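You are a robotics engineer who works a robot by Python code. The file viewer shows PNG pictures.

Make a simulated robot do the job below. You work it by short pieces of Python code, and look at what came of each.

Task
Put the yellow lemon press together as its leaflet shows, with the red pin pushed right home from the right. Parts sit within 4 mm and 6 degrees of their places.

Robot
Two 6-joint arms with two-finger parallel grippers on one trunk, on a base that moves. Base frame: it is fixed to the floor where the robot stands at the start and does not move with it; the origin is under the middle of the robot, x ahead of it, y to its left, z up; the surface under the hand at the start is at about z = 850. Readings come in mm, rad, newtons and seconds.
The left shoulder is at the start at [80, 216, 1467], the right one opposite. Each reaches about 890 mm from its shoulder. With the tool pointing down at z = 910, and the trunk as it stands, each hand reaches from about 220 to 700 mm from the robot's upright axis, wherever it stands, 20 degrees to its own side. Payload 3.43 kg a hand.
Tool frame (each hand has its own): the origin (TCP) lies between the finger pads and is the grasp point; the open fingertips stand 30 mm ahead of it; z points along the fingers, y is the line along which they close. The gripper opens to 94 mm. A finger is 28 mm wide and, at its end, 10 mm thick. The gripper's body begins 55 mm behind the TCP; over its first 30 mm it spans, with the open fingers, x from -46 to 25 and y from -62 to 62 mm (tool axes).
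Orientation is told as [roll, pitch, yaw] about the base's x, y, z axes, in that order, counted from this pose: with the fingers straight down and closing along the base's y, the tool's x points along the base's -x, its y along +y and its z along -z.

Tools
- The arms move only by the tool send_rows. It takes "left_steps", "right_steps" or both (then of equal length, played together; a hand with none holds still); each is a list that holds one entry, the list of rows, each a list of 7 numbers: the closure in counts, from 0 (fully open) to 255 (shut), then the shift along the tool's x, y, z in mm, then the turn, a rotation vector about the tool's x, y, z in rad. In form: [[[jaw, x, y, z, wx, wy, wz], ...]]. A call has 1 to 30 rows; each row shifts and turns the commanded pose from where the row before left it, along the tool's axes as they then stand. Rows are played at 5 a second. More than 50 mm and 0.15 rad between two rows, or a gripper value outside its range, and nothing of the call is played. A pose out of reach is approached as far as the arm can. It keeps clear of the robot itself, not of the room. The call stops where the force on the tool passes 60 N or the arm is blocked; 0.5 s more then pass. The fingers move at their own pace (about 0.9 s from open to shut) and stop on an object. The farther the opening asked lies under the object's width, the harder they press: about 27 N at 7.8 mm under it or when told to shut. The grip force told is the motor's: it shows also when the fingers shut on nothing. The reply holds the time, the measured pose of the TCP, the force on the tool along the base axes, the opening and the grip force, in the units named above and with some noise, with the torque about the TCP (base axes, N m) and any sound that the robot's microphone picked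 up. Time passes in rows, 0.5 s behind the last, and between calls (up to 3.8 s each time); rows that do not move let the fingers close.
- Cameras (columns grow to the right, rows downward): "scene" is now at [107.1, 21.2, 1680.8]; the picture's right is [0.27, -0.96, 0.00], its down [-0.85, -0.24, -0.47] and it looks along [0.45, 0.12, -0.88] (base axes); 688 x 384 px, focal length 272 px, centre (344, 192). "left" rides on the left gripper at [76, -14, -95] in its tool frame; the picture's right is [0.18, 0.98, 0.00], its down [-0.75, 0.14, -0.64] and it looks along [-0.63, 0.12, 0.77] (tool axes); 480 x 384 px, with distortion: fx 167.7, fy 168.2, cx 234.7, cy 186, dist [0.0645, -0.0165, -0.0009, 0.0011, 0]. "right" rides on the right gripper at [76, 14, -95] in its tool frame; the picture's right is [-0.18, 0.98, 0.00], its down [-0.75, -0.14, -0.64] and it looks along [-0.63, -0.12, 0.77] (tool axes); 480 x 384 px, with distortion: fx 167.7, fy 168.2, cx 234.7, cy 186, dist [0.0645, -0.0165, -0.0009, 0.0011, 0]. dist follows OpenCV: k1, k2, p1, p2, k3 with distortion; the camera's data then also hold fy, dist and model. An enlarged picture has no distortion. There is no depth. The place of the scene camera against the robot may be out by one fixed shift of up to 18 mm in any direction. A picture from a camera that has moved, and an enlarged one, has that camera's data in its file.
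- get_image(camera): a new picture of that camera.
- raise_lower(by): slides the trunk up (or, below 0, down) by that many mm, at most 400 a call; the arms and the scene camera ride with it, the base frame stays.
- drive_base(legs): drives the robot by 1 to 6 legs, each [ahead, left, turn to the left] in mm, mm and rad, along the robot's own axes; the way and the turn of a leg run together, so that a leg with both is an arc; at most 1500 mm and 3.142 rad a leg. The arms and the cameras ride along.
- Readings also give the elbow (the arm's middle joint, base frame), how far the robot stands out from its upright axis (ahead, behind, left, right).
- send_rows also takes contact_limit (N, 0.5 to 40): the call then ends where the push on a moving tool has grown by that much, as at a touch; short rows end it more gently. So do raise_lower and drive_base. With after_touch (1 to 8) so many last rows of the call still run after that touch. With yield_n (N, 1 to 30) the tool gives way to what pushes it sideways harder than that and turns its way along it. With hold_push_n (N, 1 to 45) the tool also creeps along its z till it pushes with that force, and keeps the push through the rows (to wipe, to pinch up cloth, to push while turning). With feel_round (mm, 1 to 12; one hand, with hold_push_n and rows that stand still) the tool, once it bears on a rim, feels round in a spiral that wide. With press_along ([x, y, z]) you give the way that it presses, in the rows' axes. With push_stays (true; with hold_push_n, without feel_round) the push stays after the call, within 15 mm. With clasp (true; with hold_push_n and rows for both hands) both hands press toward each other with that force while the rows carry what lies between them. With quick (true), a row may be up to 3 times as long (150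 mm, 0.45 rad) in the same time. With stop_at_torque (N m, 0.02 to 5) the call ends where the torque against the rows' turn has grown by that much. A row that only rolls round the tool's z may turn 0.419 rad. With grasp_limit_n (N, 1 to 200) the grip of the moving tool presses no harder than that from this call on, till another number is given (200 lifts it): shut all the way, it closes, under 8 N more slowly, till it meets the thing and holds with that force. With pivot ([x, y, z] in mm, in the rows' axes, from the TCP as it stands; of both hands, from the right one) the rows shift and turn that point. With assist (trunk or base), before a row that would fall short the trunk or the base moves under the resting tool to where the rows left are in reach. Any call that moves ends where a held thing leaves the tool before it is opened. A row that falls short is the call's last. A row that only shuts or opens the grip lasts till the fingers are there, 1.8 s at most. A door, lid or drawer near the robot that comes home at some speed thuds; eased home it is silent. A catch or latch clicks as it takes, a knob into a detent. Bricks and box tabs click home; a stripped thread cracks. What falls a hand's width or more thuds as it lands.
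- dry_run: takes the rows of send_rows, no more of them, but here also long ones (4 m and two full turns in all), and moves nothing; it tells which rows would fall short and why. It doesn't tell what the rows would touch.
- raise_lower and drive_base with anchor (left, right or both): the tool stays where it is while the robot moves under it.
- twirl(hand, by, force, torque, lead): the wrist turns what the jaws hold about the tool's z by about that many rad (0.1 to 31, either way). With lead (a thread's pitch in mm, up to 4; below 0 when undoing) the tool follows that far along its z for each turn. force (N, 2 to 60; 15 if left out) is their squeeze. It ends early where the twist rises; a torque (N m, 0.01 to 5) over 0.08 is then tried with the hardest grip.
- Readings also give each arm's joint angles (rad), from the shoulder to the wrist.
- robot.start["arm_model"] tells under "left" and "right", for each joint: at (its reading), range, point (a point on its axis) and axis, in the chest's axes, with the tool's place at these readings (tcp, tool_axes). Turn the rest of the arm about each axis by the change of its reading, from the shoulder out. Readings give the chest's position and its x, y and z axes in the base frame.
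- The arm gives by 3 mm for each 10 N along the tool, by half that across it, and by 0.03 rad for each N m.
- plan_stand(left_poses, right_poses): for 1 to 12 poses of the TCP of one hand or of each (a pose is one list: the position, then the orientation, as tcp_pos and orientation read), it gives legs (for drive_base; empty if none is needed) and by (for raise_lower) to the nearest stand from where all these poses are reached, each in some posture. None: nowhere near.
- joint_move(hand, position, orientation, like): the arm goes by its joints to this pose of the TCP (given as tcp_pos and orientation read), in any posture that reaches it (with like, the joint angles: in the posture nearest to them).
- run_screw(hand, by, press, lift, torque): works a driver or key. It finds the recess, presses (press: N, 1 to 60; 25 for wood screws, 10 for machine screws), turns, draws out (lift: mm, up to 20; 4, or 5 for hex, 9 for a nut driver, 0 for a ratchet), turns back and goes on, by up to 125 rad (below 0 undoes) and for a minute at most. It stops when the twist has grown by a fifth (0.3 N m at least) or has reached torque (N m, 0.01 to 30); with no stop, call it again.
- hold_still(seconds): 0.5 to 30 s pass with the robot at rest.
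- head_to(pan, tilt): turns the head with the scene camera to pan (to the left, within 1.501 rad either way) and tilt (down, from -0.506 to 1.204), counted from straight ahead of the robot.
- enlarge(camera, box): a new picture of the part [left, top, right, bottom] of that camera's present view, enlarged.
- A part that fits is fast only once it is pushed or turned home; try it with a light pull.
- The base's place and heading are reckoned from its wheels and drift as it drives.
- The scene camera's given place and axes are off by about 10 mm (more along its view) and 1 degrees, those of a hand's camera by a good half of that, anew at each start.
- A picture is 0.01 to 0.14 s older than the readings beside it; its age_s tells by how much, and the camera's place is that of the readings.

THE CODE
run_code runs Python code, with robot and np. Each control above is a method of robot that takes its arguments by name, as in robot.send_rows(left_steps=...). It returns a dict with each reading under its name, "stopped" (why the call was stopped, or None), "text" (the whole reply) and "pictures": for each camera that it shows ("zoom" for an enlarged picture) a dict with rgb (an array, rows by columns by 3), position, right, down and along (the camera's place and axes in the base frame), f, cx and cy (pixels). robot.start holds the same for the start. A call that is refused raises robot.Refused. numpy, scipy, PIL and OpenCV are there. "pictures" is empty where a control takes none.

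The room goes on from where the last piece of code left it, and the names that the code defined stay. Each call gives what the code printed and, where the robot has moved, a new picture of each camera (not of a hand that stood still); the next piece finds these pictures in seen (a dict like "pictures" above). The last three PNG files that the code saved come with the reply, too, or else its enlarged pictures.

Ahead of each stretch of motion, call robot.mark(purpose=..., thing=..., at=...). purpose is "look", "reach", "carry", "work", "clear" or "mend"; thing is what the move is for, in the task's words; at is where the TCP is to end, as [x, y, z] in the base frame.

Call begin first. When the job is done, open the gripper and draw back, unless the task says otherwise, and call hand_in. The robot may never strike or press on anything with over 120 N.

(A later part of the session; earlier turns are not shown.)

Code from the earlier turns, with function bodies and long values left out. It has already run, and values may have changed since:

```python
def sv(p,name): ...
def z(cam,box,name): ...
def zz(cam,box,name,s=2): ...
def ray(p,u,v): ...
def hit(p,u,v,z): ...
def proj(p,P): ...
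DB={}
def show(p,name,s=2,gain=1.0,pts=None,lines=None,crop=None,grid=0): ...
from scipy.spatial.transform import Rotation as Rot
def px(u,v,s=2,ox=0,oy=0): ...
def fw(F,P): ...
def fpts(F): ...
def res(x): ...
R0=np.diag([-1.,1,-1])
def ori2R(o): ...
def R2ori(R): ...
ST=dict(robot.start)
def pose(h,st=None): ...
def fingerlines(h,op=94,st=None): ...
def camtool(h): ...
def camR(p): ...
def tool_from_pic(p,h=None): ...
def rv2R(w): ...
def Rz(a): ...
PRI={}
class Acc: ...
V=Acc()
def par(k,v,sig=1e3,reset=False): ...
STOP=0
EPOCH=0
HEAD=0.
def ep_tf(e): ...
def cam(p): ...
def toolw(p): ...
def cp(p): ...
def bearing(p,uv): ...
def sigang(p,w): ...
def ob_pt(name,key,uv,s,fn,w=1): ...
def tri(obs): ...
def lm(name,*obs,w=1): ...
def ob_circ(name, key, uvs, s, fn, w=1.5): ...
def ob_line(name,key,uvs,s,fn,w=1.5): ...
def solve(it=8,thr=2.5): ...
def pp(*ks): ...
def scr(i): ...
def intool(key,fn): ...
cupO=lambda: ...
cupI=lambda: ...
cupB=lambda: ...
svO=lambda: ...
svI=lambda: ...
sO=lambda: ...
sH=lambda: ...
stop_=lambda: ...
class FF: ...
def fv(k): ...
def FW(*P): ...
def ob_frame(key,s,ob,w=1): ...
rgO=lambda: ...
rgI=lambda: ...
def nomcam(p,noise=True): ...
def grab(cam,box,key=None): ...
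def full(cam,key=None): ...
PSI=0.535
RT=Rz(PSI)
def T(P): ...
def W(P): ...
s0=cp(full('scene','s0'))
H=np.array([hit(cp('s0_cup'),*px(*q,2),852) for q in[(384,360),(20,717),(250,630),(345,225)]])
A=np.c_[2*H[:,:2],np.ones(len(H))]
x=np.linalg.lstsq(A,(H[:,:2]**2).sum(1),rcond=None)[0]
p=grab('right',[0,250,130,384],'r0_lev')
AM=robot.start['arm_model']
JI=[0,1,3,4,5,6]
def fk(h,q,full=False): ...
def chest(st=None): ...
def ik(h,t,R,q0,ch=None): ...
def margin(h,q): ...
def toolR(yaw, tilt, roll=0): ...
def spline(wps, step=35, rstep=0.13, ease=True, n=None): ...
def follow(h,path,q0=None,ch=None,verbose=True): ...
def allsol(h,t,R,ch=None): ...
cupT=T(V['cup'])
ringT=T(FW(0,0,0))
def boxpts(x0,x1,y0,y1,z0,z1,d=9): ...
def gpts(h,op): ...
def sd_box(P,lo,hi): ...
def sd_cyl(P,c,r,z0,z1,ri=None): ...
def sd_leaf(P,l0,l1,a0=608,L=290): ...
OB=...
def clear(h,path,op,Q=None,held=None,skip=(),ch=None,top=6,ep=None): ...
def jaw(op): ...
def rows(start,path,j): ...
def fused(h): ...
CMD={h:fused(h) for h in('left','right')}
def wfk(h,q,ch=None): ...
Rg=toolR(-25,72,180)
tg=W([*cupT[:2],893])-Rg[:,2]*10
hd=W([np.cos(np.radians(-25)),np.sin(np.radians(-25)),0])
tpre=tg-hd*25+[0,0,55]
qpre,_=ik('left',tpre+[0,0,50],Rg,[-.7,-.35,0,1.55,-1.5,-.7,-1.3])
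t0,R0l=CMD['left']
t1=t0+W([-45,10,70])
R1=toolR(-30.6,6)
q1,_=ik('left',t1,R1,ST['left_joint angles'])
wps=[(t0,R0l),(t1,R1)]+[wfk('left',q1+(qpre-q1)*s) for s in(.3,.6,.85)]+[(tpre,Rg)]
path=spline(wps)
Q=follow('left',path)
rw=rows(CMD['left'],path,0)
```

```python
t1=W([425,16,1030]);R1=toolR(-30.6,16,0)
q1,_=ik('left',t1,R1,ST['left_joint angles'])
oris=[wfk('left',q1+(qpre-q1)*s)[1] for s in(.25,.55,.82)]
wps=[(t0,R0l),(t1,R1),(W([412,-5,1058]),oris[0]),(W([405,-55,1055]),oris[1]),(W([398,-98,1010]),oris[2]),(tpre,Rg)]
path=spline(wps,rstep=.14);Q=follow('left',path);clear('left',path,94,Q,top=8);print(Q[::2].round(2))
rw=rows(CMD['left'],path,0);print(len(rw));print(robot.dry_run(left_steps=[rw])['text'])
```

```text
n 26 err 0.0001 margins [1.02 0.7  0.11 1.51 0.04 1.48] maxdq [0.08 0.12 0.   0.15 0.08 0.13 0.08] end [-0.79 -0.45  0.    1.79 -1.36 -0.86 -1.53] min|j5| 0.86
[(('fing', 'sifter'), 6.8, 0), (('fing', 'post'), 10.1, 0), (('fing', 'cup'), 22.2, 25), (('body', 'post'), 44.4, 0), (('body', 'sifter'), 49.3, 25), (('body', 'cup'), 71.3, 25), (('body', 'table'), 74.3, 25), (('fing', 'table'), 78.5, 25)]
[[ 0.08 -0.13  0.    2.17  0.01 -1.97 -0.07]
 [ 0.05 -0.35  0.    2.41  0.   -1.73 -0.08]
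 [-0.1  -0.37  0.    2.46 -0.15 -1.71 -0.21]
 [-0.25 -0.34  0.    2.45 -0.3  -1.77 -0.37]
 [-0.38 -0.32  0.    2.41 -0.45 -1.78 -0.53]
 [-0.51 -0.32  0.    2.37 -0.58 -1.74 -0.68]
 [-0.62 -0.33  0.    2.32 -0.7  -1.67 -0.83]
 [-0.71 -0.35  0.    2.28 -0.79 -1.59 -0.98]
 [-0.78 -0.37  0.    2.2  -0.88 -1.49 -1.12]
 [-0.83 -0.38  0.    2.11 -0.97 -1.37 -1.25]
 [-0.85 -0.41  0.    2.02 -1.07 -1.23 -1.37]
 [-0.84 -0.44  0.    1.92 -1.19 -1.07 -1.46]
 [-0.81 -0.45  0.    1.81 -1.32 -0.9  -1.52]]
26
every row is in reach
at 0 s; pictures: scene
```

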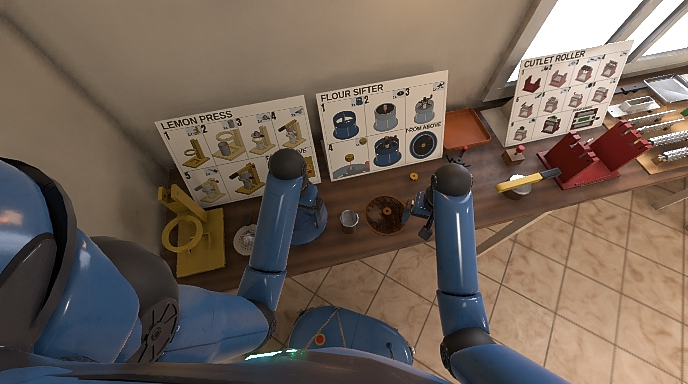

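```python
def cuppose(a,l,zb,yaw):
    R=toolR(yaw,72,180);return W([a,l,zb+43])-R[:,2]*10,R
ang=np.linspace(0,2*np.pi,24)
cupP=np.vstack([np.c_[27.7*np.cos(ang),27.7*np.sin(ang),np.ones(24)*z_] for z_ in(0,23,46,69)])
cupH=(cupP+W([*cupT[:2],850])-tg)@Rg
wc=[cuppose(*cupT[:2],850,-25),cuppose(426,-121,920,-25),cuppose(432,-85,1000,-19),cuppose(455,30,1040,0),cuppose(470,140,1015,18),cuppose(440,230,960,36),cuppose(408,290,900,49),cuppose(405,330,873,52)]
pc=spline(wc);Qc=follow('left',pc,Q[-1]);clear('left',pc,53,Qc,cupH,skip=('cup',),top=10);print(Qc[::2].round(2))
ws=[wc[-1],cuppose(430,340,864,50),cuppose(477.5,340,863,45)]
ps=spline(ws,step=10);Qs=follow('left',ps,Qc[-1]);clear('left',ps,53,Qs,cupH,skip=('cup',),top=10)
print(robot.dry_run(left_steps=[rows(CMD['left'],wps[1:]+wc+ws[1:],0)])['text'])
```

```text
n 20 err 0.0001 margins [1.1  0.45 0.25 1.26 0.92 1.11] maxdq [0.18 0.04 0.   0.14 0.11 0.15 0.15] end [ 0.77 -0.59  0.    1.75 -1.61 -0.63 -1.29] min|j5| 0.63
[(('held', 'ring'), 2.5, 17), (('held', 'plate'), 11.0, 19), (('fing', 'ring'), 13.4, 17), (('held', 'table'), 17.2, 0), (('held', 'post'), 22.1, 8), (('held', 'guide'), 25.8, 19), (('body', 'strainer'), 29.6, 19), (('held', 'sifter'), 32.1, 4), (('fing', 'guide'), 32.3, 19), (('fing', 'plate'), 34.5, 19)]
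[[-0.7  -0.37  0.    1.61 -1.46 -0.75 -1.41]
 [-0.7  -0.44  0.    1.88 -1.26 -0.81 -1.69]
 [-0.69 -0.51  0.    2.12 -1.15 -0.93 -1.86]
 [-0.61 -0.58  0.    2.25 -1.14 -1.05 -1.89]
 [-0.45 -0.64  0.    2.31 -1.15 -1.08 -1.87]
 [-0.2  -0.68  0.    2.28 -1.17 -1.   -1.83]
 [ 0.03 -0.69  0.    2.21 -1.22 -0.95 -1.74]
 [ 0.18 -0.7   0.    2.09 -1.31 -0.95 -1.57]
 [ 0.33 -0.67  0.    1.92 -1.4  -0.96 -1.4 ]
 [ 0.69 -0.61  0.    1.78 -1.56 -0.7  -1.31]]
n 9 err 0.0 margins [1.01 0.57 0.83 1.21 1.4  1.64] maxdq [0.03 0.02 0.   0.02 0.02 0.04 0.02] end [ 0.85 -0.44  0.    1.64 -1.62 -0.44 -1.36] min|j5| 0.44
[(('held', 'guide'), -5.0, 8), (('held', 'plate'), 1.0, 8), (('body', 'ring'), 7.6, 8), (('body', 'strainer'), 9.9, 8), (('held', 'table'), 13.0, 8), (('held', 'ring'), 17.0, 0), (('fing', 'guide'), 18.5, 8), (('fing', 'ring'), 18.8, 8), (('body', 'plate'), 20.3, 8), (('fing', 'col'), 24.2, 8)]
left hand would fall short: row 12, 13, 14, 15 (row 12: the arm would meet the robot's body; short by 73.0 mm and 0.175 rad; no clear posture reaches the last pose from here; it does with the base 0.0 mm ahead and 100.0 to the left; it does with the tool turned by [0.035, 0.157, 0.506] rad about the base axes; with assist the robot looks for a place from which the rows are in reach)
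at 0 s; pictures: scene
```

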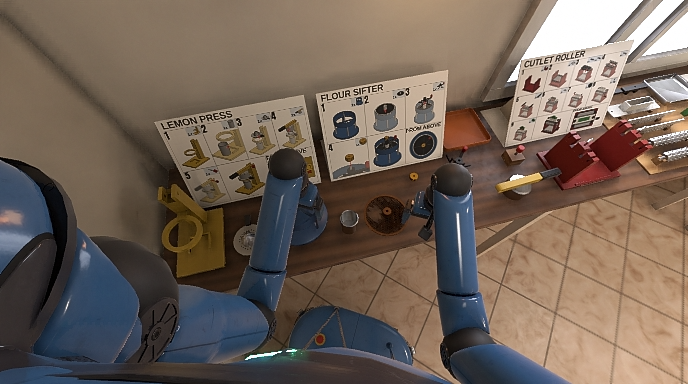

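```python
def upd(r):
    global ST,STOP,HEAD
    ST=dict(ST);ST.update({k:v for k,v in r.items() if k!='pictures'});STOP+=1;HEAD=ST['robot x, y, heading'][2]
def report(r,hs):
    print('stopped:',r['stopped'],'| clock',r.get('clock'),'chest',r.get('chest position'))
    for k in r:
        if k not in robot.start and k!='pictures': print('  ',k,r[k])
    for h in hs:
        t,R=fused(h);tc,Rc=CMD[h]
        print(h,'T',T(t).round(1),'err',T(t-tc).round(1),T(Rot.from_matrix(R@Rc.T).as_rotvec()).round(4),'F',T(r[h+'_contact_force']).round(1),'M',T(r[h+'_ft_torque']).round(2),'open',r[h+'_opening'],'grip',r[h+'_finger_force'],'q',r[h+'_joint angles'])
def go(left=None,right=None,jl=None,jr=None,**kw):
    a={};hs=[]
    for h,p,j in(('left',left,jl),('right',right,jr)):
        if p is not None: a[h+'_steps']=[rows(CMD[h],p,j)];hs.append(h)
    r=robot.send_rows(**a,**kw);upd(r)
    for h,p in(('left',left),('right',right)):
        if p is not None: CMD[h]=p[-1]
    report(r,hs)
    if r['stopped']:
        for h in hs: CMD[h]=fused(h)
    return r
def mark(purpose,thing,at): robot.mark(purpose=purpose,thing=thing,at=[round(float(x),1) for x in at])
mark('reach','cup of the lemon press',tg)
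r=go(left=path,jl=0)
print(r['text'])
```

```text
stopped: None | clock 5.7 chest [0.3, 0.0, 1466.1]
   left joints allow a turn about the tool's z of [1.396, -4.538]
left T [ 397.7 -105.2  952. ] err [0.5 1.8 0.9] [0.002  0.0001 0.0013] F [-0.8  1.   0.5] M [ 0.03 -0.03 -0.01] open 94.0 grip 0.0 q [-0.791, -0.459, 0.0, 1.794, -1.354, -0.859, -1.531]
clock: 5.7
left_tcp_pos: [395.7, 112.4, 952.0]
left_orientation: [-0.007, 1.255, -3.048]
left_contact_force: [-1.2, 0.4, 0.5]
left_ft_torque: [0.04, -0.01, -0.01]
left_opening: 94.0
left_finger_force: 0.0
left_joint angles: [-0.791, -0.459, 0.0, 1.794, -1.354, -0.859, -1.531]
left_elbow: [-10.7, 305.3, 1125.7]
right_tcp_pos: [450.5, -93.4, 999.2]
right_orientation: [-0.001, -0.001, 0.0]
right_contact_force: [-0.1, 1.0, 0.7]
right_ft_torque: [-0.01, 0.02, -0.01]
right_opening: 93.7
right_finger_force: 0.1
right_joint angles: [-0.321, 0.134, 0.0, 1.843, 0.0, -1.979, 0.321]
right_elbow: [162.2, -187.6, 1112.6]
left joints allow a turn about the tool's z of: [1.396, -4.538]
trunk travel left (down, up): [-798.0, 42.0]
robot x, y, heading: [2.6, 1.6, -0.003]
stands out: [501.0, 332.0, 381.0, 304.0]
chest position: [0.3, 0.0, 1466.1]
chest axes: [[1.0, 0.0, -0.0001], [0.0, 1.0, 0.0], [0.0001, 0.0, 1.0]]
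head pan, tilt: [0.269, 1.084]
at 6 s; pictures: scene, left
```

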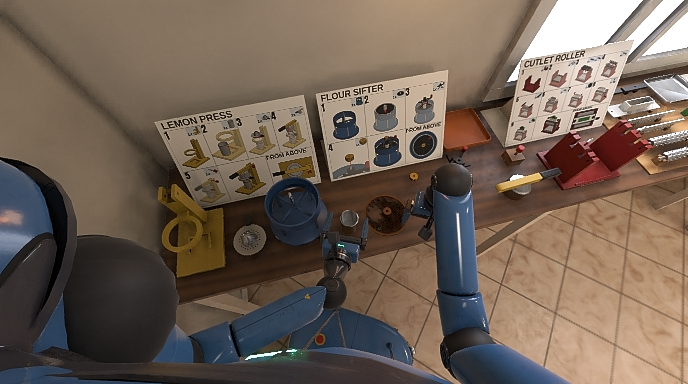

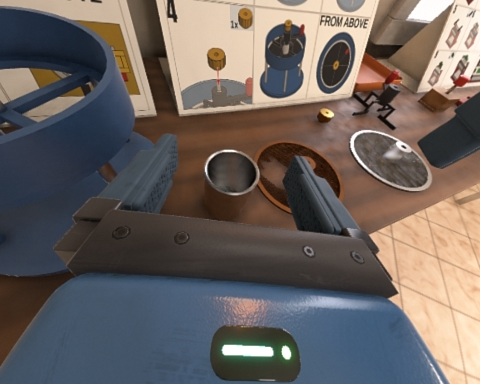

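```python
def cmp(h):
    t1,R1=pose(h);t2,R2=tool_from_pic(robot.get_image(camera=h)['pictures'][h],h);t3,R3=wfk(h,ST[h+'_joint angles'])
    print(h,'cam-tcp',(t2-t1).round(1),'tool',(R1.T@(t2-t1)).round(1),Rot.from_matrix(R1.T@R2).as_rotvec().round(4),'fk-tcp',(t3-t1).round(1),'cmd-tcp',(CMD[h][0]-t1).round(1))
cmp('left');cmp('right')
def circ(c,r,R=np.eye(3)):
    a=np.linspace(0,2*np.pi,73);return np.c_[r*np.cos(a),r*np.sin(a),0*a]@R.T+c
full('left','l1')
p=grab('left',[170,90,350,230],'l1_cup'); show(cp(p),'a.png',s=3,gain=1.4,lines=[circ(*cupO()),circ(*cupB()),circ(*svO())],pts=[V[k] for k in('hub','nut','f_c','f_d')])
p=grab('scene',[240,135,354,199],'s1_top'); show(cp(p),'b.png',s=4,gain=1.4,crop=[160,60,500,330])
p=grab('left',[120,0,300,130],'l1_leaf'); show(cp(p),'c.png',s=3,gain=1.2,pts=[V[k] for k in('f_a','f_b','f_c','f_d')])
```

```text
left cam-tcp [ 0.1 -0.3  0. ] tool [0.1 0.3 0.1] [-0.0007  0.0014 -0.0007] fk-tcp [-0.2 -0.2 -0.8] cmd-tcp [ 0.5 -2.  -0.9]
right cam-tcp [0.2 1.3 2. ] tool [-0.2  1.3 -2. ] [-0.0015  0.0023  0.0011] fk-tcp [ 0.6  1.1 -0.6] cmd-tcp [-0.   0.6  1.2]
at 6 s; pictures: a.png, b.png, c.png
```

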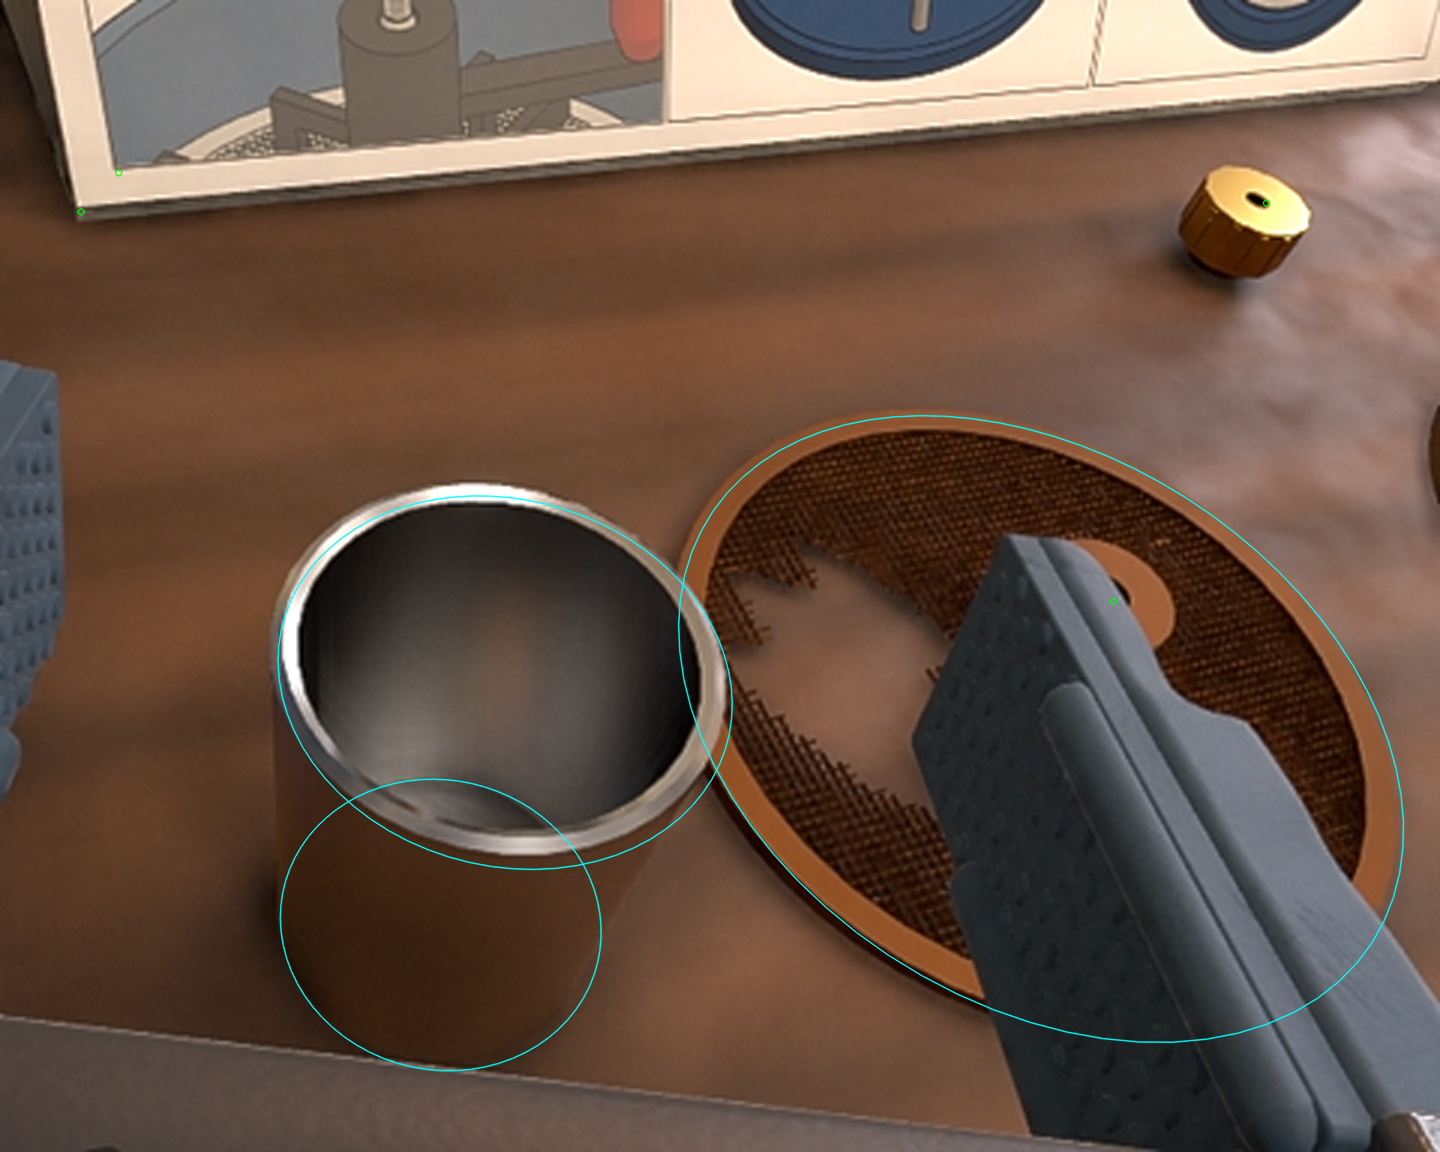

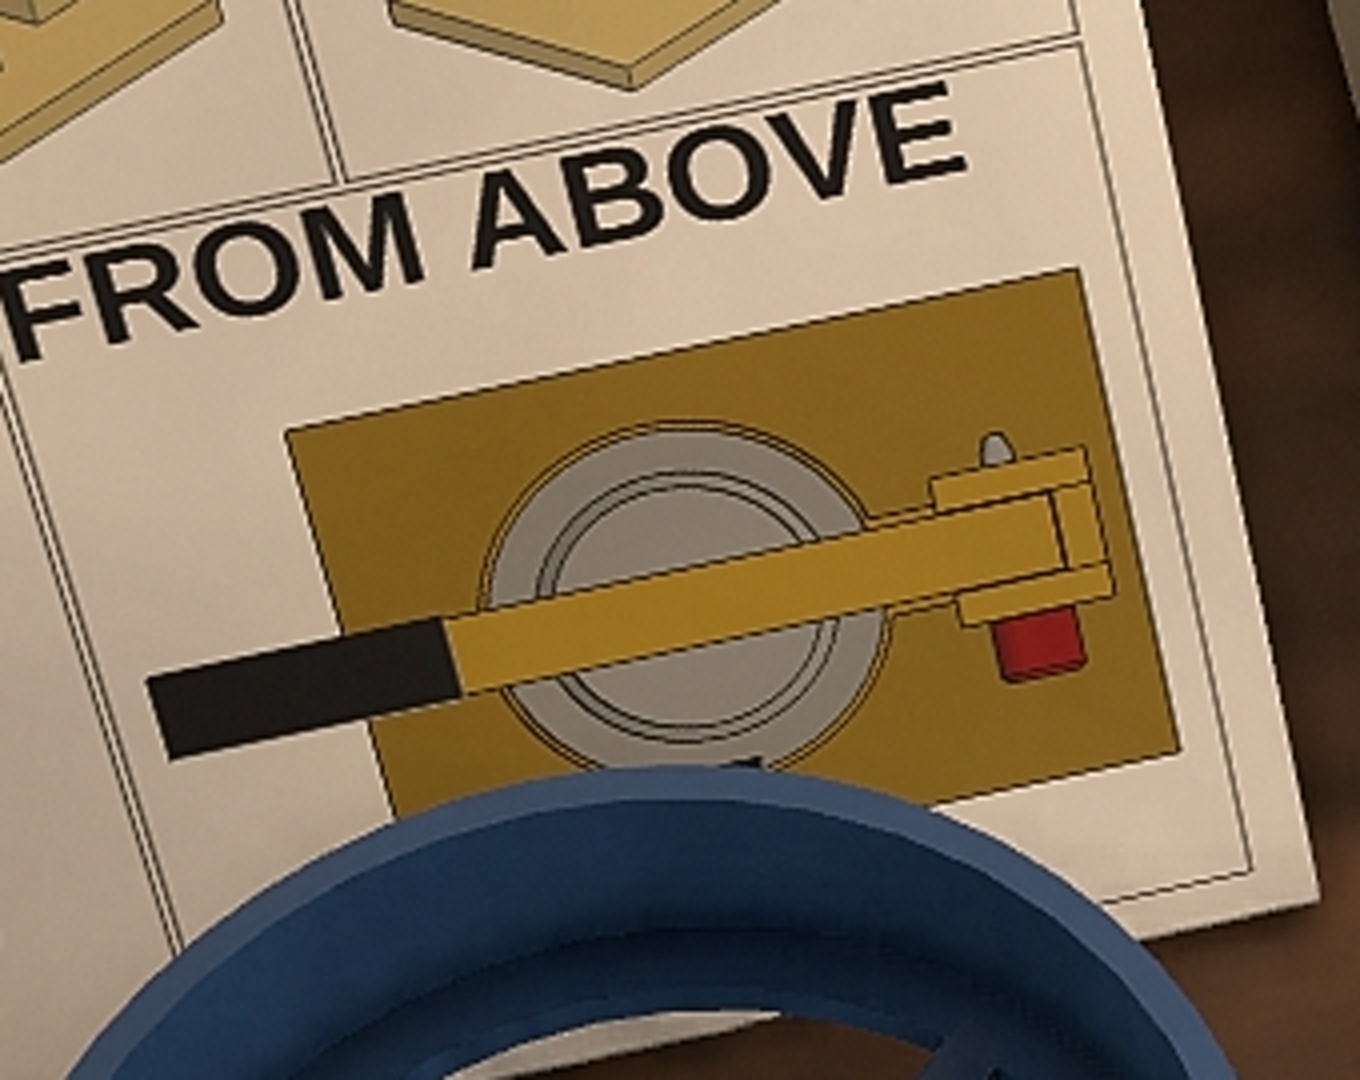

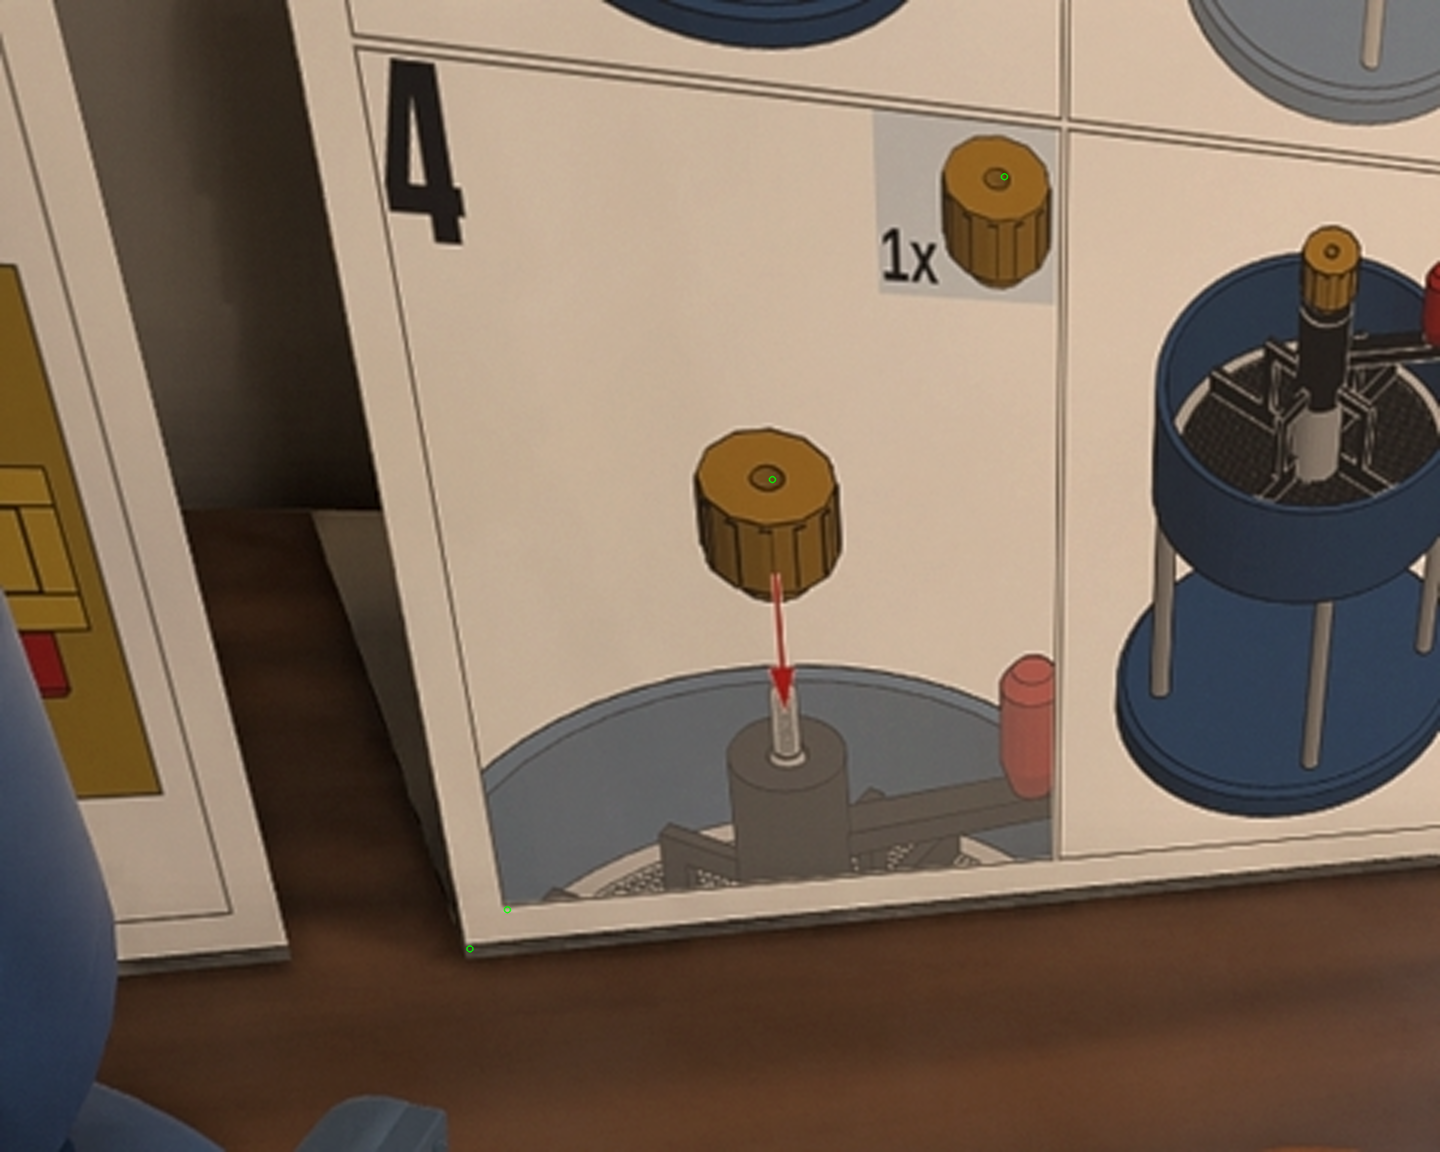

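```python
lm('f_a',('l1_leaf',(767,478),3));lm('f_b',('l1_leaf',(996,179),3));lm('f_c',('l1_leaf',(504,907),3));lm('f_d',('l1_leaf',(467,943),3));lm('nut',('l1_cup',(1257,199),3))
lm('f_e',('l1_leaf',(1331,251),3),('s0_leaf2',(1090,11),2));lm('f_f',('l1_cup',(1092,88),3),('s0_leaf2',(1319,331),2));lm('p_g',('l1_leaf',(231,912),3),('s0_leaf2',(274,544),2));lm('f_g',('l1_leaf',(355,41),3),('s0_leaf2',(383,103),2))
ob_circ('cupI','l1_cup',[(299,650),(480,503),(698,680),(520,828)],3,cupI)
ob_circ('cupO','l1_cup',[(272,645),(475,483),(729,685),(525,857)],3,cupO)
ob_circ('svO','l1_cup',[(925,410),(1398,825),(850,915)],3,svO)
solve();pp('cleft','cright','z0','cup','cupR','Fox','Foy','Fyaw','str');print(T(V['cup']),T(FW(0,0,'zr')),T(V['str']))
p=grab('scene',[225,175,339,260],'s1_sift'); show(cp(p),'a.png',s=2,gain=1.6,lines=[circ(W([498,31,975]),82),circ(*sO()),circ(*sH())],pts=[W([498,31,z_]) for z_ in(975,1000,1020)])
p=grab('scene',[290,205,404,310],'s1_grip'); show(cp(p),'b.png',s=2,gain=1.6,lines=fingerlines('left'))
p=grab('scene',[150,260,300,350]); show(cp(p),'c.png',s=2,gain=1.6)
```

```text
cost 40.1 iters 5 N 148
  big tip3@l0_f [0.4 2.5]
cleft [ 0.2288  1.7606  2.8591  0.0076 -0.0034  0.0021] +- [0.188 0.39  0.922 0.002 0.001 0.001]
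cright [ 0.1439  4.8203  1.1808 -0.0032 -0.0143 -0.0028] +- [0.224 0.399 0.924 0.002 0.002 0.001]
z0 [850.6] +- [2.5]
cup [430.9 114.2 919.3] +- [0.8 0.5 1.1]
cupR [27.8] +- [0.2]
Fox [237.4] +- [1.2]
Foy [536.8] +- [2.6]
Fyaw [0.5366] +- [0.005]
str [295.7 394.5 868.3] +- [0.9 1.4 1.8]
[ 428.86500258 -121.46157108  919.28004377] [477.87610037 340.72034064 970.54787119] [455.55151492 188.58658631 868.31167547]
at 6 s; pictures: a.png, b.png, c.png
```

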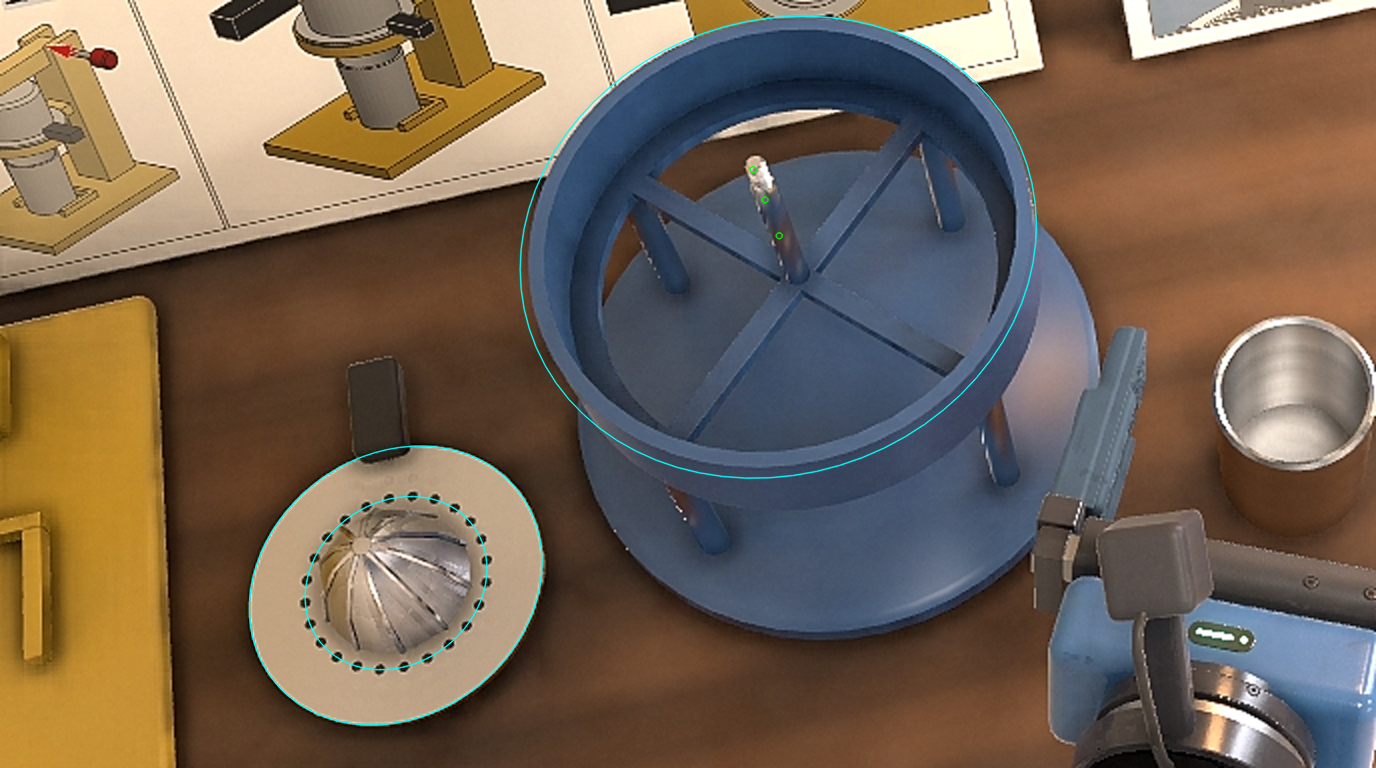

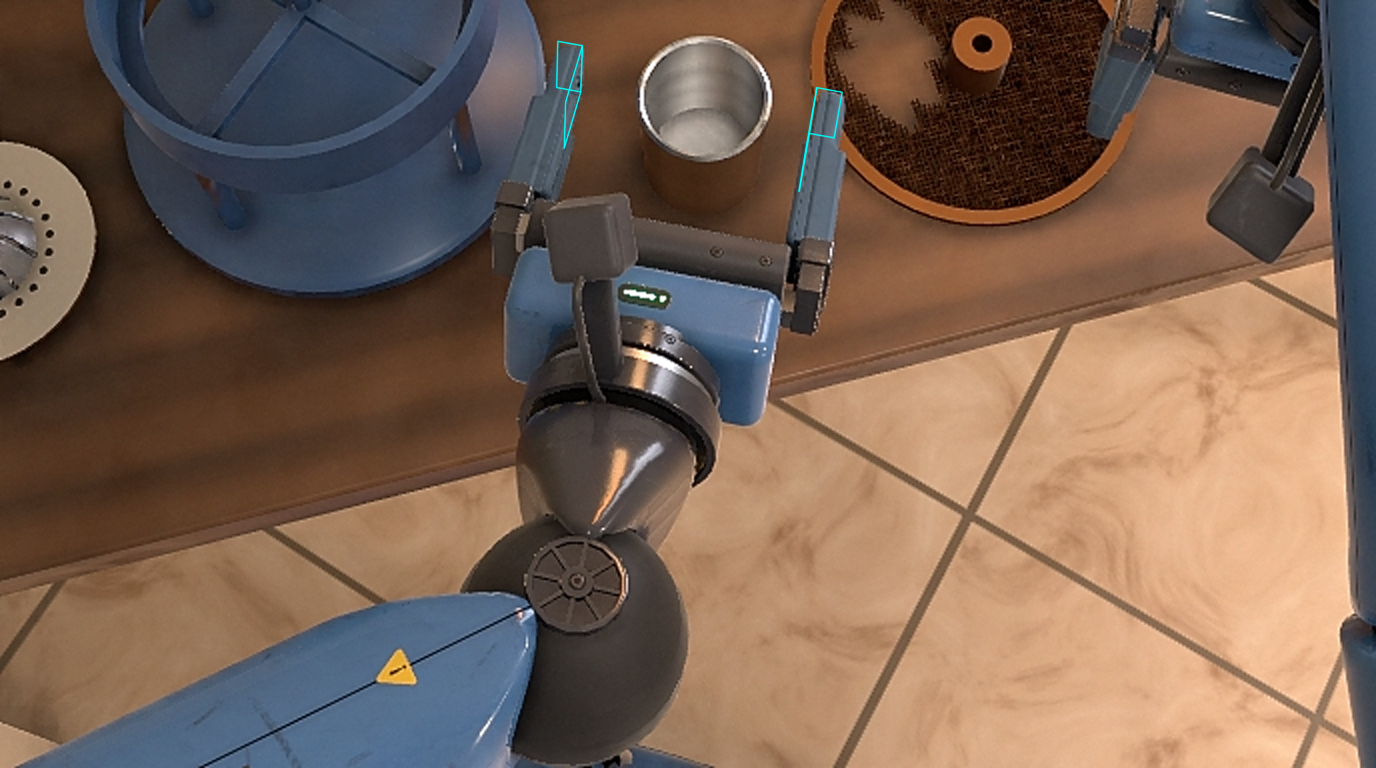

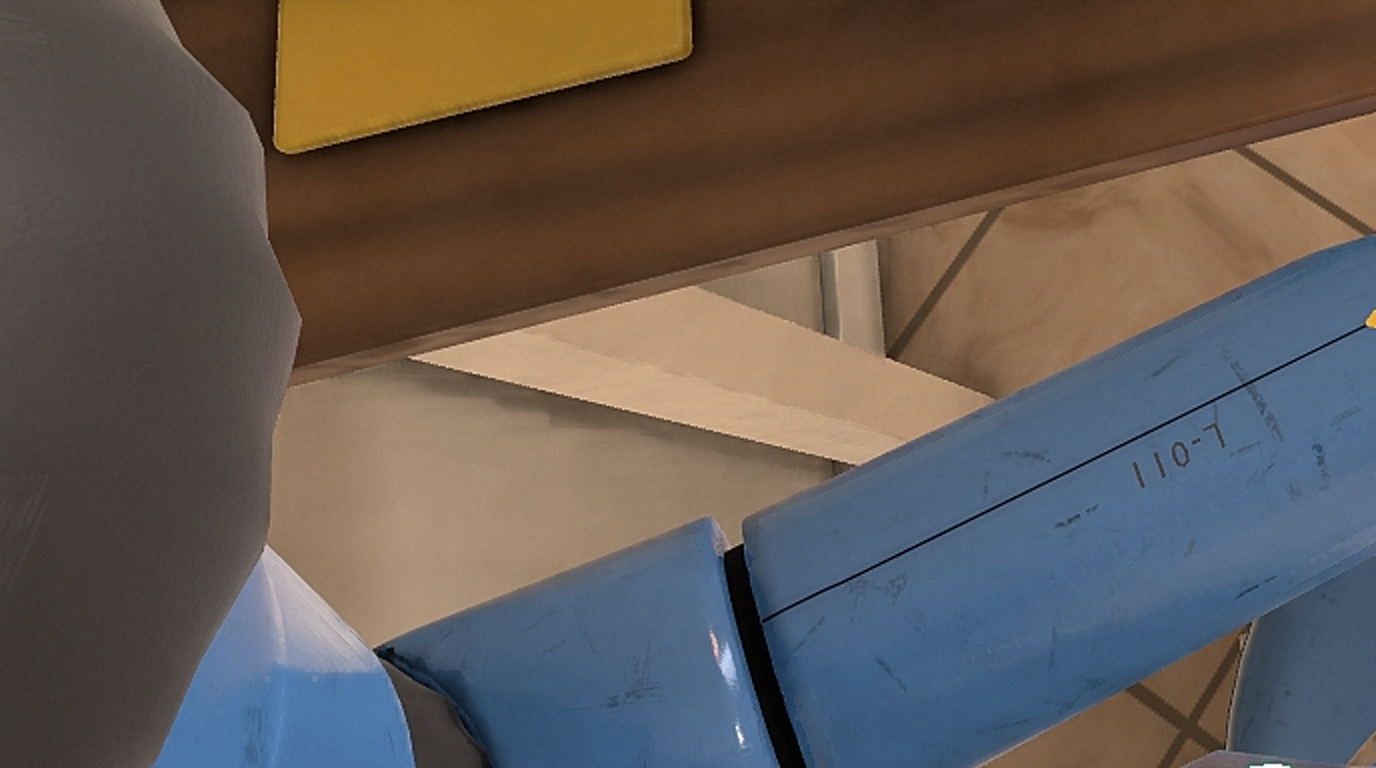

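```python
ob_pt('Lscr2','s1_grip',(717,252),2,intool('l1',lambda:scr(2)));ob_pt('Lscr3','s1_grip',(766,260),2,intool('l1',lambda:scr(3)))
solve();cupT=T(V['cup']);print(cupT)
OB['post']=lambda P:sd_cyl(P,(499,30),5,850,1026)
CMD['left']=fused('left')
tg=W([*cupT[:2],894])-Rg[:,2]*10
path=spline([CMD['left'],(tg-hd*8+[0,0,12],Rg),(tg,Rg)],step=14)
Q=follow('left',path);clear('left',path,80,Q)
js=list(np.linspace(jaw(92),jaw(74),len(path)))+[255]
mark('reach','cup of the lemon press',tg)
r=go(left=path+[path[-1]],jl=js)
```

```text
cost 41.8 iters 2 N 148
[ 428.86399472 -121.46636507  919.27123337]
n 6 err 0.0 margins [1.08 0.7  0.8  1.35 1.16 1.49] maxdq [0.02 0.02 0.   0.06 0.04 0.03 0.04] end [-0.69 -0.35  0.    1.54 -1.52 -0.74 -1.34] min|j5| 0.74
[(('fing', 'cup'), 11.4, 1), (('body', 'table'), 20.3, 5), (('fing', 'sieve'), 24.2, 5), (('fing', 'table'), 24.5, 5), (('fing', 'sifter'), 24.8, 5), (('body', 'cup'), 30.8, 5)]
stopped: None | clock 8.6 chest [0.1, 0.0, 1466.1]
   left joints allow a turn about the tool's z of [1.571, -4.363]
left T [ 420.  -118.9  897.8] err [-0.2 -1.5  0.7] [-0.0005 -0.0019  0.0024] F [-0.4 -0.2  0.9] M [-0.01 -0.01 -0.01] open 57.4 grip 26.6 q [-0.696, -0.344, 0.0, 1.531, -1.518, -0.75, -1.337]
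at 9 s; pictures: scene, left
```

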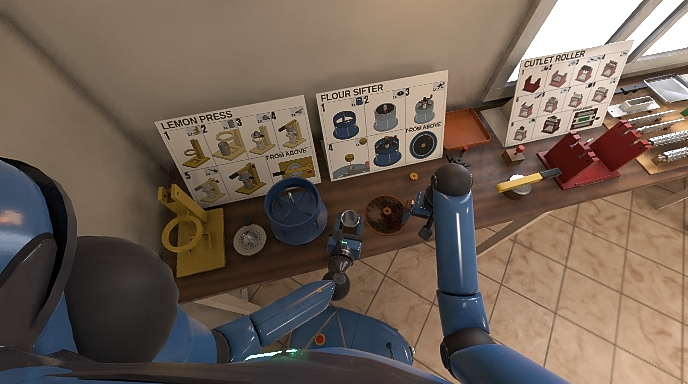

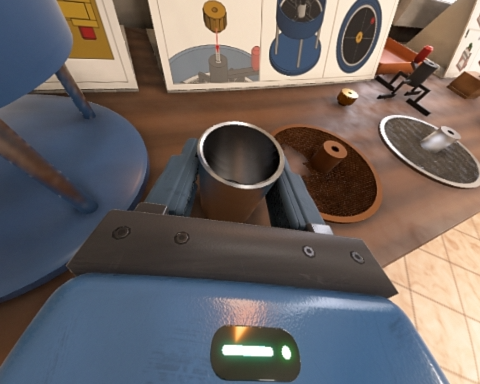

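```python
cmp('left');full('left','l2')
p=grab('left',[160,70,370,230],'l2_cup'); show(cp(p),'a.png',s=3,gain=1.4,lines=[circ(*cupO()),circ(*cupB()),circ(*svO())]+fingerlines('left',ST['left_opening']),pts=[V[k] for k in('hub','nut','f_c','f_d','f_f')])
tl,Rl=fused('left');cupH=(cupP+W([*cupT[:2],V['z0']])-tl)@Rl;cupB_t=Rl.T@(W([*cupT[:2],V['z0']])-tl);print(cupB_t)
def cuppose(a,l,zb,yaw):
    R=toolR(yaw,72,180);return W([a,l,zb])-R@cupB_t,R
pl=spline([CMD['left'],cuppose(429,-121,915,-25),cuppose(434,-105,985,-19),cuppose(445,-70,1012,-10)],step=25)
Q=follow('left',pl);clear('left',pl,56,Q,cupH,skip=('cup','table'))
Rr=toolR(-30.6,25);pr=spline([CMD['right'],(np.array([470,-170,1065.]),Rr)],n=len(pl))
Qr=follow('right',pr);clear('right',pr,94,Qr)
print(robot.dry_run(left_steps=[rows(CMD['left'],pl,255)],right_steps=[rows(CMD['right'],pr,0)])['text'])
# the base turn, then the way down
turn=[(Rz(a)@pl[-1][0],Rz(a)@pl[-1][1]) for a in np.linspace(0,PSI,16)];clear('left',turn,56,None,cupH,skip=('cup',));print(T(turn[-1][0]))
turnr=[(Rz(a)@pr[-1][0],Rz(a)@pr[-1][1]) for a in np.linspace(0,PSI,16)];clear('right',turnr,94,skip=('cup',))
ch=(np.array([0,0,1466.]),RT)
pc=spline([turn[-1],cuppose(405,215,985,32),cuppose(392,285,915,39),cuppose(405,338,872,39)]);Qc=follow('left',pc,Q[-1],ch);clear('left',pc,56,Qc,cupH,skip=('cup',),ch=ch);print(Qc.round(2))
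```

```text
left cam-tcp [1.5 1.2 1. ] tool [ 1.5 -1.1  1.2] [-0.001   0.0012 -0.0003] fk-tcp [ 1.2  0.1 -0.7] cmd-tcp [ 0.2  2.  -0.2]
[-42.13086703  -1.42426304  23.16853596]
n 9 err 0.0 margins [1.15 0.69 0.43 1.39 0.89 1.14] maxdq [0.01 0.03 0.   0.1  0.08 0.11 0.11] end [-0.69 -0.46  0.    2.14 -1.16 -1.12 -1.86] min|j5| 0.74
[(('held', 'sifter'), 32.9, 7), (('body', 'sifter'), 33.9, 0), (('fing', 'sifter'), 35.0, 4), (('held', 'sieve'), 37.0, 0), (('fing', 'sieve'), 39.3, 0), (('fing', 'post'), 70.0, 8)]
n 9 err 0.0 margins [1.56 1.11 0.36 2.8  0.03 2.69] maxdq [0.03 0.02 0.   0.06 0.02 0.04 0.03] end [-0.15 -0.04  0.    2.21 -0.06 -1.74  0.12] min|j5| 1.74
[(('fing', 'sieve'), 103.4, 0), (('fing', 'table'), 124.3, 0), (('fing', 'cup'), 138.7, 0), (('body', 'sieve'), 179.0, 0), (('body', 'cup'), 185.7, 0), (('body', 'table'), 208.9, 0)]
every row is in reach
[(('held', 'post'), 17.3, 6), (('fing', 'post'), 29.2, 4), (('held', 'sifter'), 34.9, 2), (('fing', 'sifter'), 59.6, 0), (('body', 'sifter'), 65.1, 2), (('held', 'strainer'), 107.9, 15)]
[ 410.57473551  162.14788431 1059.22830697]
[(('fing', 'sifter'), 83.3, 15), (('fing', 'post'), 136.9, 15), (('fing', 'sieve'), 146.9, 13), (('body', 'sifter'), 147.0, 15), (('body', 'post'), 167.8, 15), (('fing', 'table'), 181.9, 0)]
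n 8 err 0.0 margins [1.19 0.66 0.45 1.38 0.8  1.19] maxdq [0.15 0.02 0.   0.08 0.06 0.16 0.09] end [-0.04 -0.44  0.    1.67 -1.48 -0.68 -1.42] min|j5| 0.68
[(('held', 'ring'), 8.1, 5), (('held', 'plate'), 9.9, 7), (('fing', 'ring'), 13.8, 5), (('held', 'table'), 21.9, 7), (('held', 'guide'), 25.6, 7), (('fing', 'guide'), 33.0, 7)]
[[-0.67 -0.47  0.    2.12 -1.18 -1.15 -1.81]
 [-0.63 -0.47  0.    2.07 -1.22 -1.21 -1.73]
 [-0.57 -0.47  0.    2.   -1.25 -1.2  -1.65]
 [-0.49 -0.48  0.    1.93 -1.28 -1.14 -1.58]
 [-0.38 -0.49  0.    1.85 -1.33 -1.02 -1.51]
 [-0.22 -0.48  0.    1.77 -1.39 -0.86 -1.47]
 [-0.1  -0.45  0.    1.7  -1.45 -0.74 -1.44]
 [-0.04 -0.44  0.    1.67 -1.48 -0.68 -1.42]]
at 9 s; pictures: scene, a.png
```

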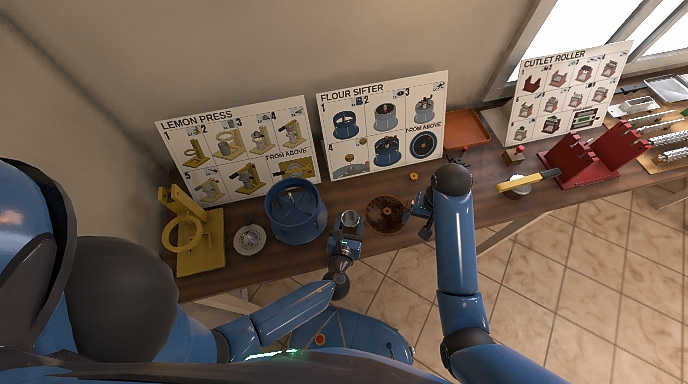

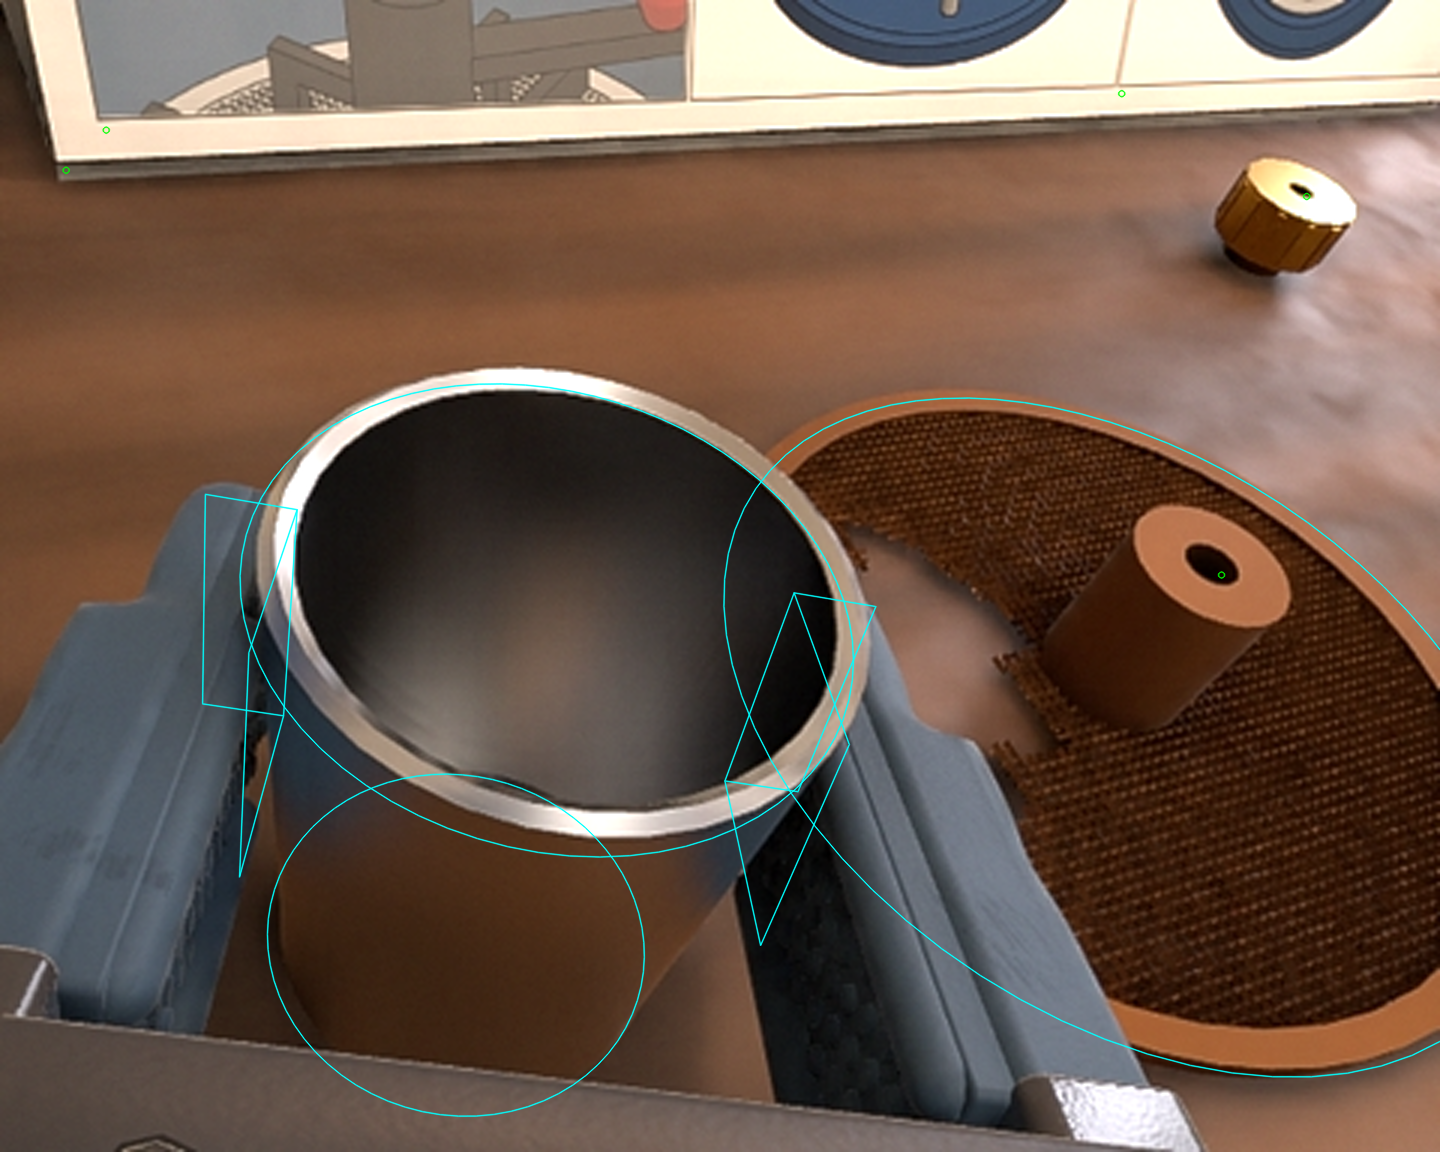

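```python
for k in list(PRI):
    if k.startswith('n_'): PRI[k]=(PRI[k][0],np.array([.9,.9,.9,.0012,.0012,.0012]))
def nomcam(p,noise=True):
    if '_R' not in p: p['_R']=camR(p)
    R=p['_R'];o=np.array(p['position'],float)
    if noise:
        k='n_%s_%d'%(p['cam'],p['stop']);par(k,np.zeros(6),[.9,.9,.9,.0012,.0012,.0012] if p['cam']!='scene' else [.3,.3,.3,.0004,.0004,.0004])
        n=V[k];o=o+n[:3];R=rv2R(n[3:])@R
    Re,te=ep_tf(p['epoch']);return Re@o+te,Re@R
for k in list(PRI):
    if k.startswith('n_scene'): PRI[k]=(PRI[k][0],np.array([.3,.3,.3,.0004,.0004,.0004]))
print(DB['s0']['position'],DB['s1_top']['position'],DB['s0']['along'],DB['s1_top']['along'])
lm('f_c',('l2_cup',(99,121),3));lm('f_d',('l2_cup',(58,161),3));lm('f_f',('l2_cup',(1118,85),3));lm('nut',('l2_cup',(1302,190),3));lm('hub',('l2_cup',(1212,564),3))
par('cupt',[22,0,0]);upT=Rg.T@[0,0,1]
def cupheld(key,rk):
    def f():
        t,R=toolw(DB[key]);return t+R@V['cupt'],V[rk]
    return f
ob_circ('hO','l2_cup',[(255,560),(515,366),(873,640),(610,839)],3,cupheld('l2_cup','cupR'))
ob_circ('hI','l2_cup',[(295,565),(520,391),(836,635),(600,809)],3,cupheld('l2_cup','cupRi'))
solve();pp('cupt','n_left_0','n_left_1','n_left_2','n_right_0','cleft','cup','z0')
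pl=spline([CMD['left'],cuppose(429,-121,915,-25),cuppose(433,-105,988,-19),cuppose(440,-70,1018,-10)],step=25)
pr=spline([CMD['right'],(np.array([470,-170,1065.]),Rr)],n=len(pl))
mark('carry','cup of the lemon press',cuppose(477.5,340.5,862,38)[0])
r=go(left=pl,jl=255,right=pr,jr=0)
```

```text
[ 107.1   21.2 1680.8] [ 107.    21.2 1680.8] [ 0.4506  0.1244 -0.884 ] [ 0.4506  0.1244 -0.884 ]
cost 45.1 iters 5 N 157
  big tip3@l0_f [0.4 2.6]
cupt [24.2227  0.3128  1.3941] +- [0.6 0.2 1.1]
n_left_0 [ 0.2764  0.5856  1.0759 -0.0002 -0.0003  0.0002] +- [0.607 0.722 0.64  0.001 0.001 0.001]
n_left_1 [-0.4239 -0.158   0.1739  0.0003 -0.0003 -0.0002] +- [0.588 0.524 0.614 0.001 0.001 0.001]
n_left_2 [-0.608  -0.9822 -0.3737 -0.0002  0.0004 -0.0003] +- [0.621 0.601 0.643 0.001 0.001 0.001]
n_right_0 [ 0.6518  0.4928 -0.9198 -0.0002  0.0002 -0.    ] +- [0.629 0.794 0.69  0.001 0.001 0.001]
cleft [ 0.2351  1.7315  2.7811  0.0071 -0.0032  0.0022] +- [0.185 0.386 0.919 0.002 0.001 0.001]
cup [431.1 114.5 919.4] +- [0.8 0.5 1.1]
z0 [850.7] +- [2.5]
stopped: None | clock 10.8 chest [0.2, 0.0, 1466.1]
   left joints allow a turn about the tool's z of [1.047, -4.712]
   right joints allow a turn about the tool's z of [2.793, -3.142]
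left T [ 429.4  -70.9 1065. ] err [-1.5 -1.1 -0.3] [-0.001   0.0009 -0.0021] F [ 0.1  0.  -0.3] M [ 0.01  0.03 -0.01] open 57.4 grip 27.5 q [-0.724, -0.464, 0.0, 2.155, -1.166, -1.154, -1.857]
right T [ 318.  -385.4 1063.3] err [ 0.4  0.5 -1.7] [-0.0002  0.0012  0.0011] F [ 0.  -0.4 -0.9] M [-0.02 -0.01  0.02] open 93.7 grip 0.1 q [-0.152, -0.037, 0.0, 2.197, -0.063, -1.73, 0.124]
at 11 s; pictures: scene, right, left
```

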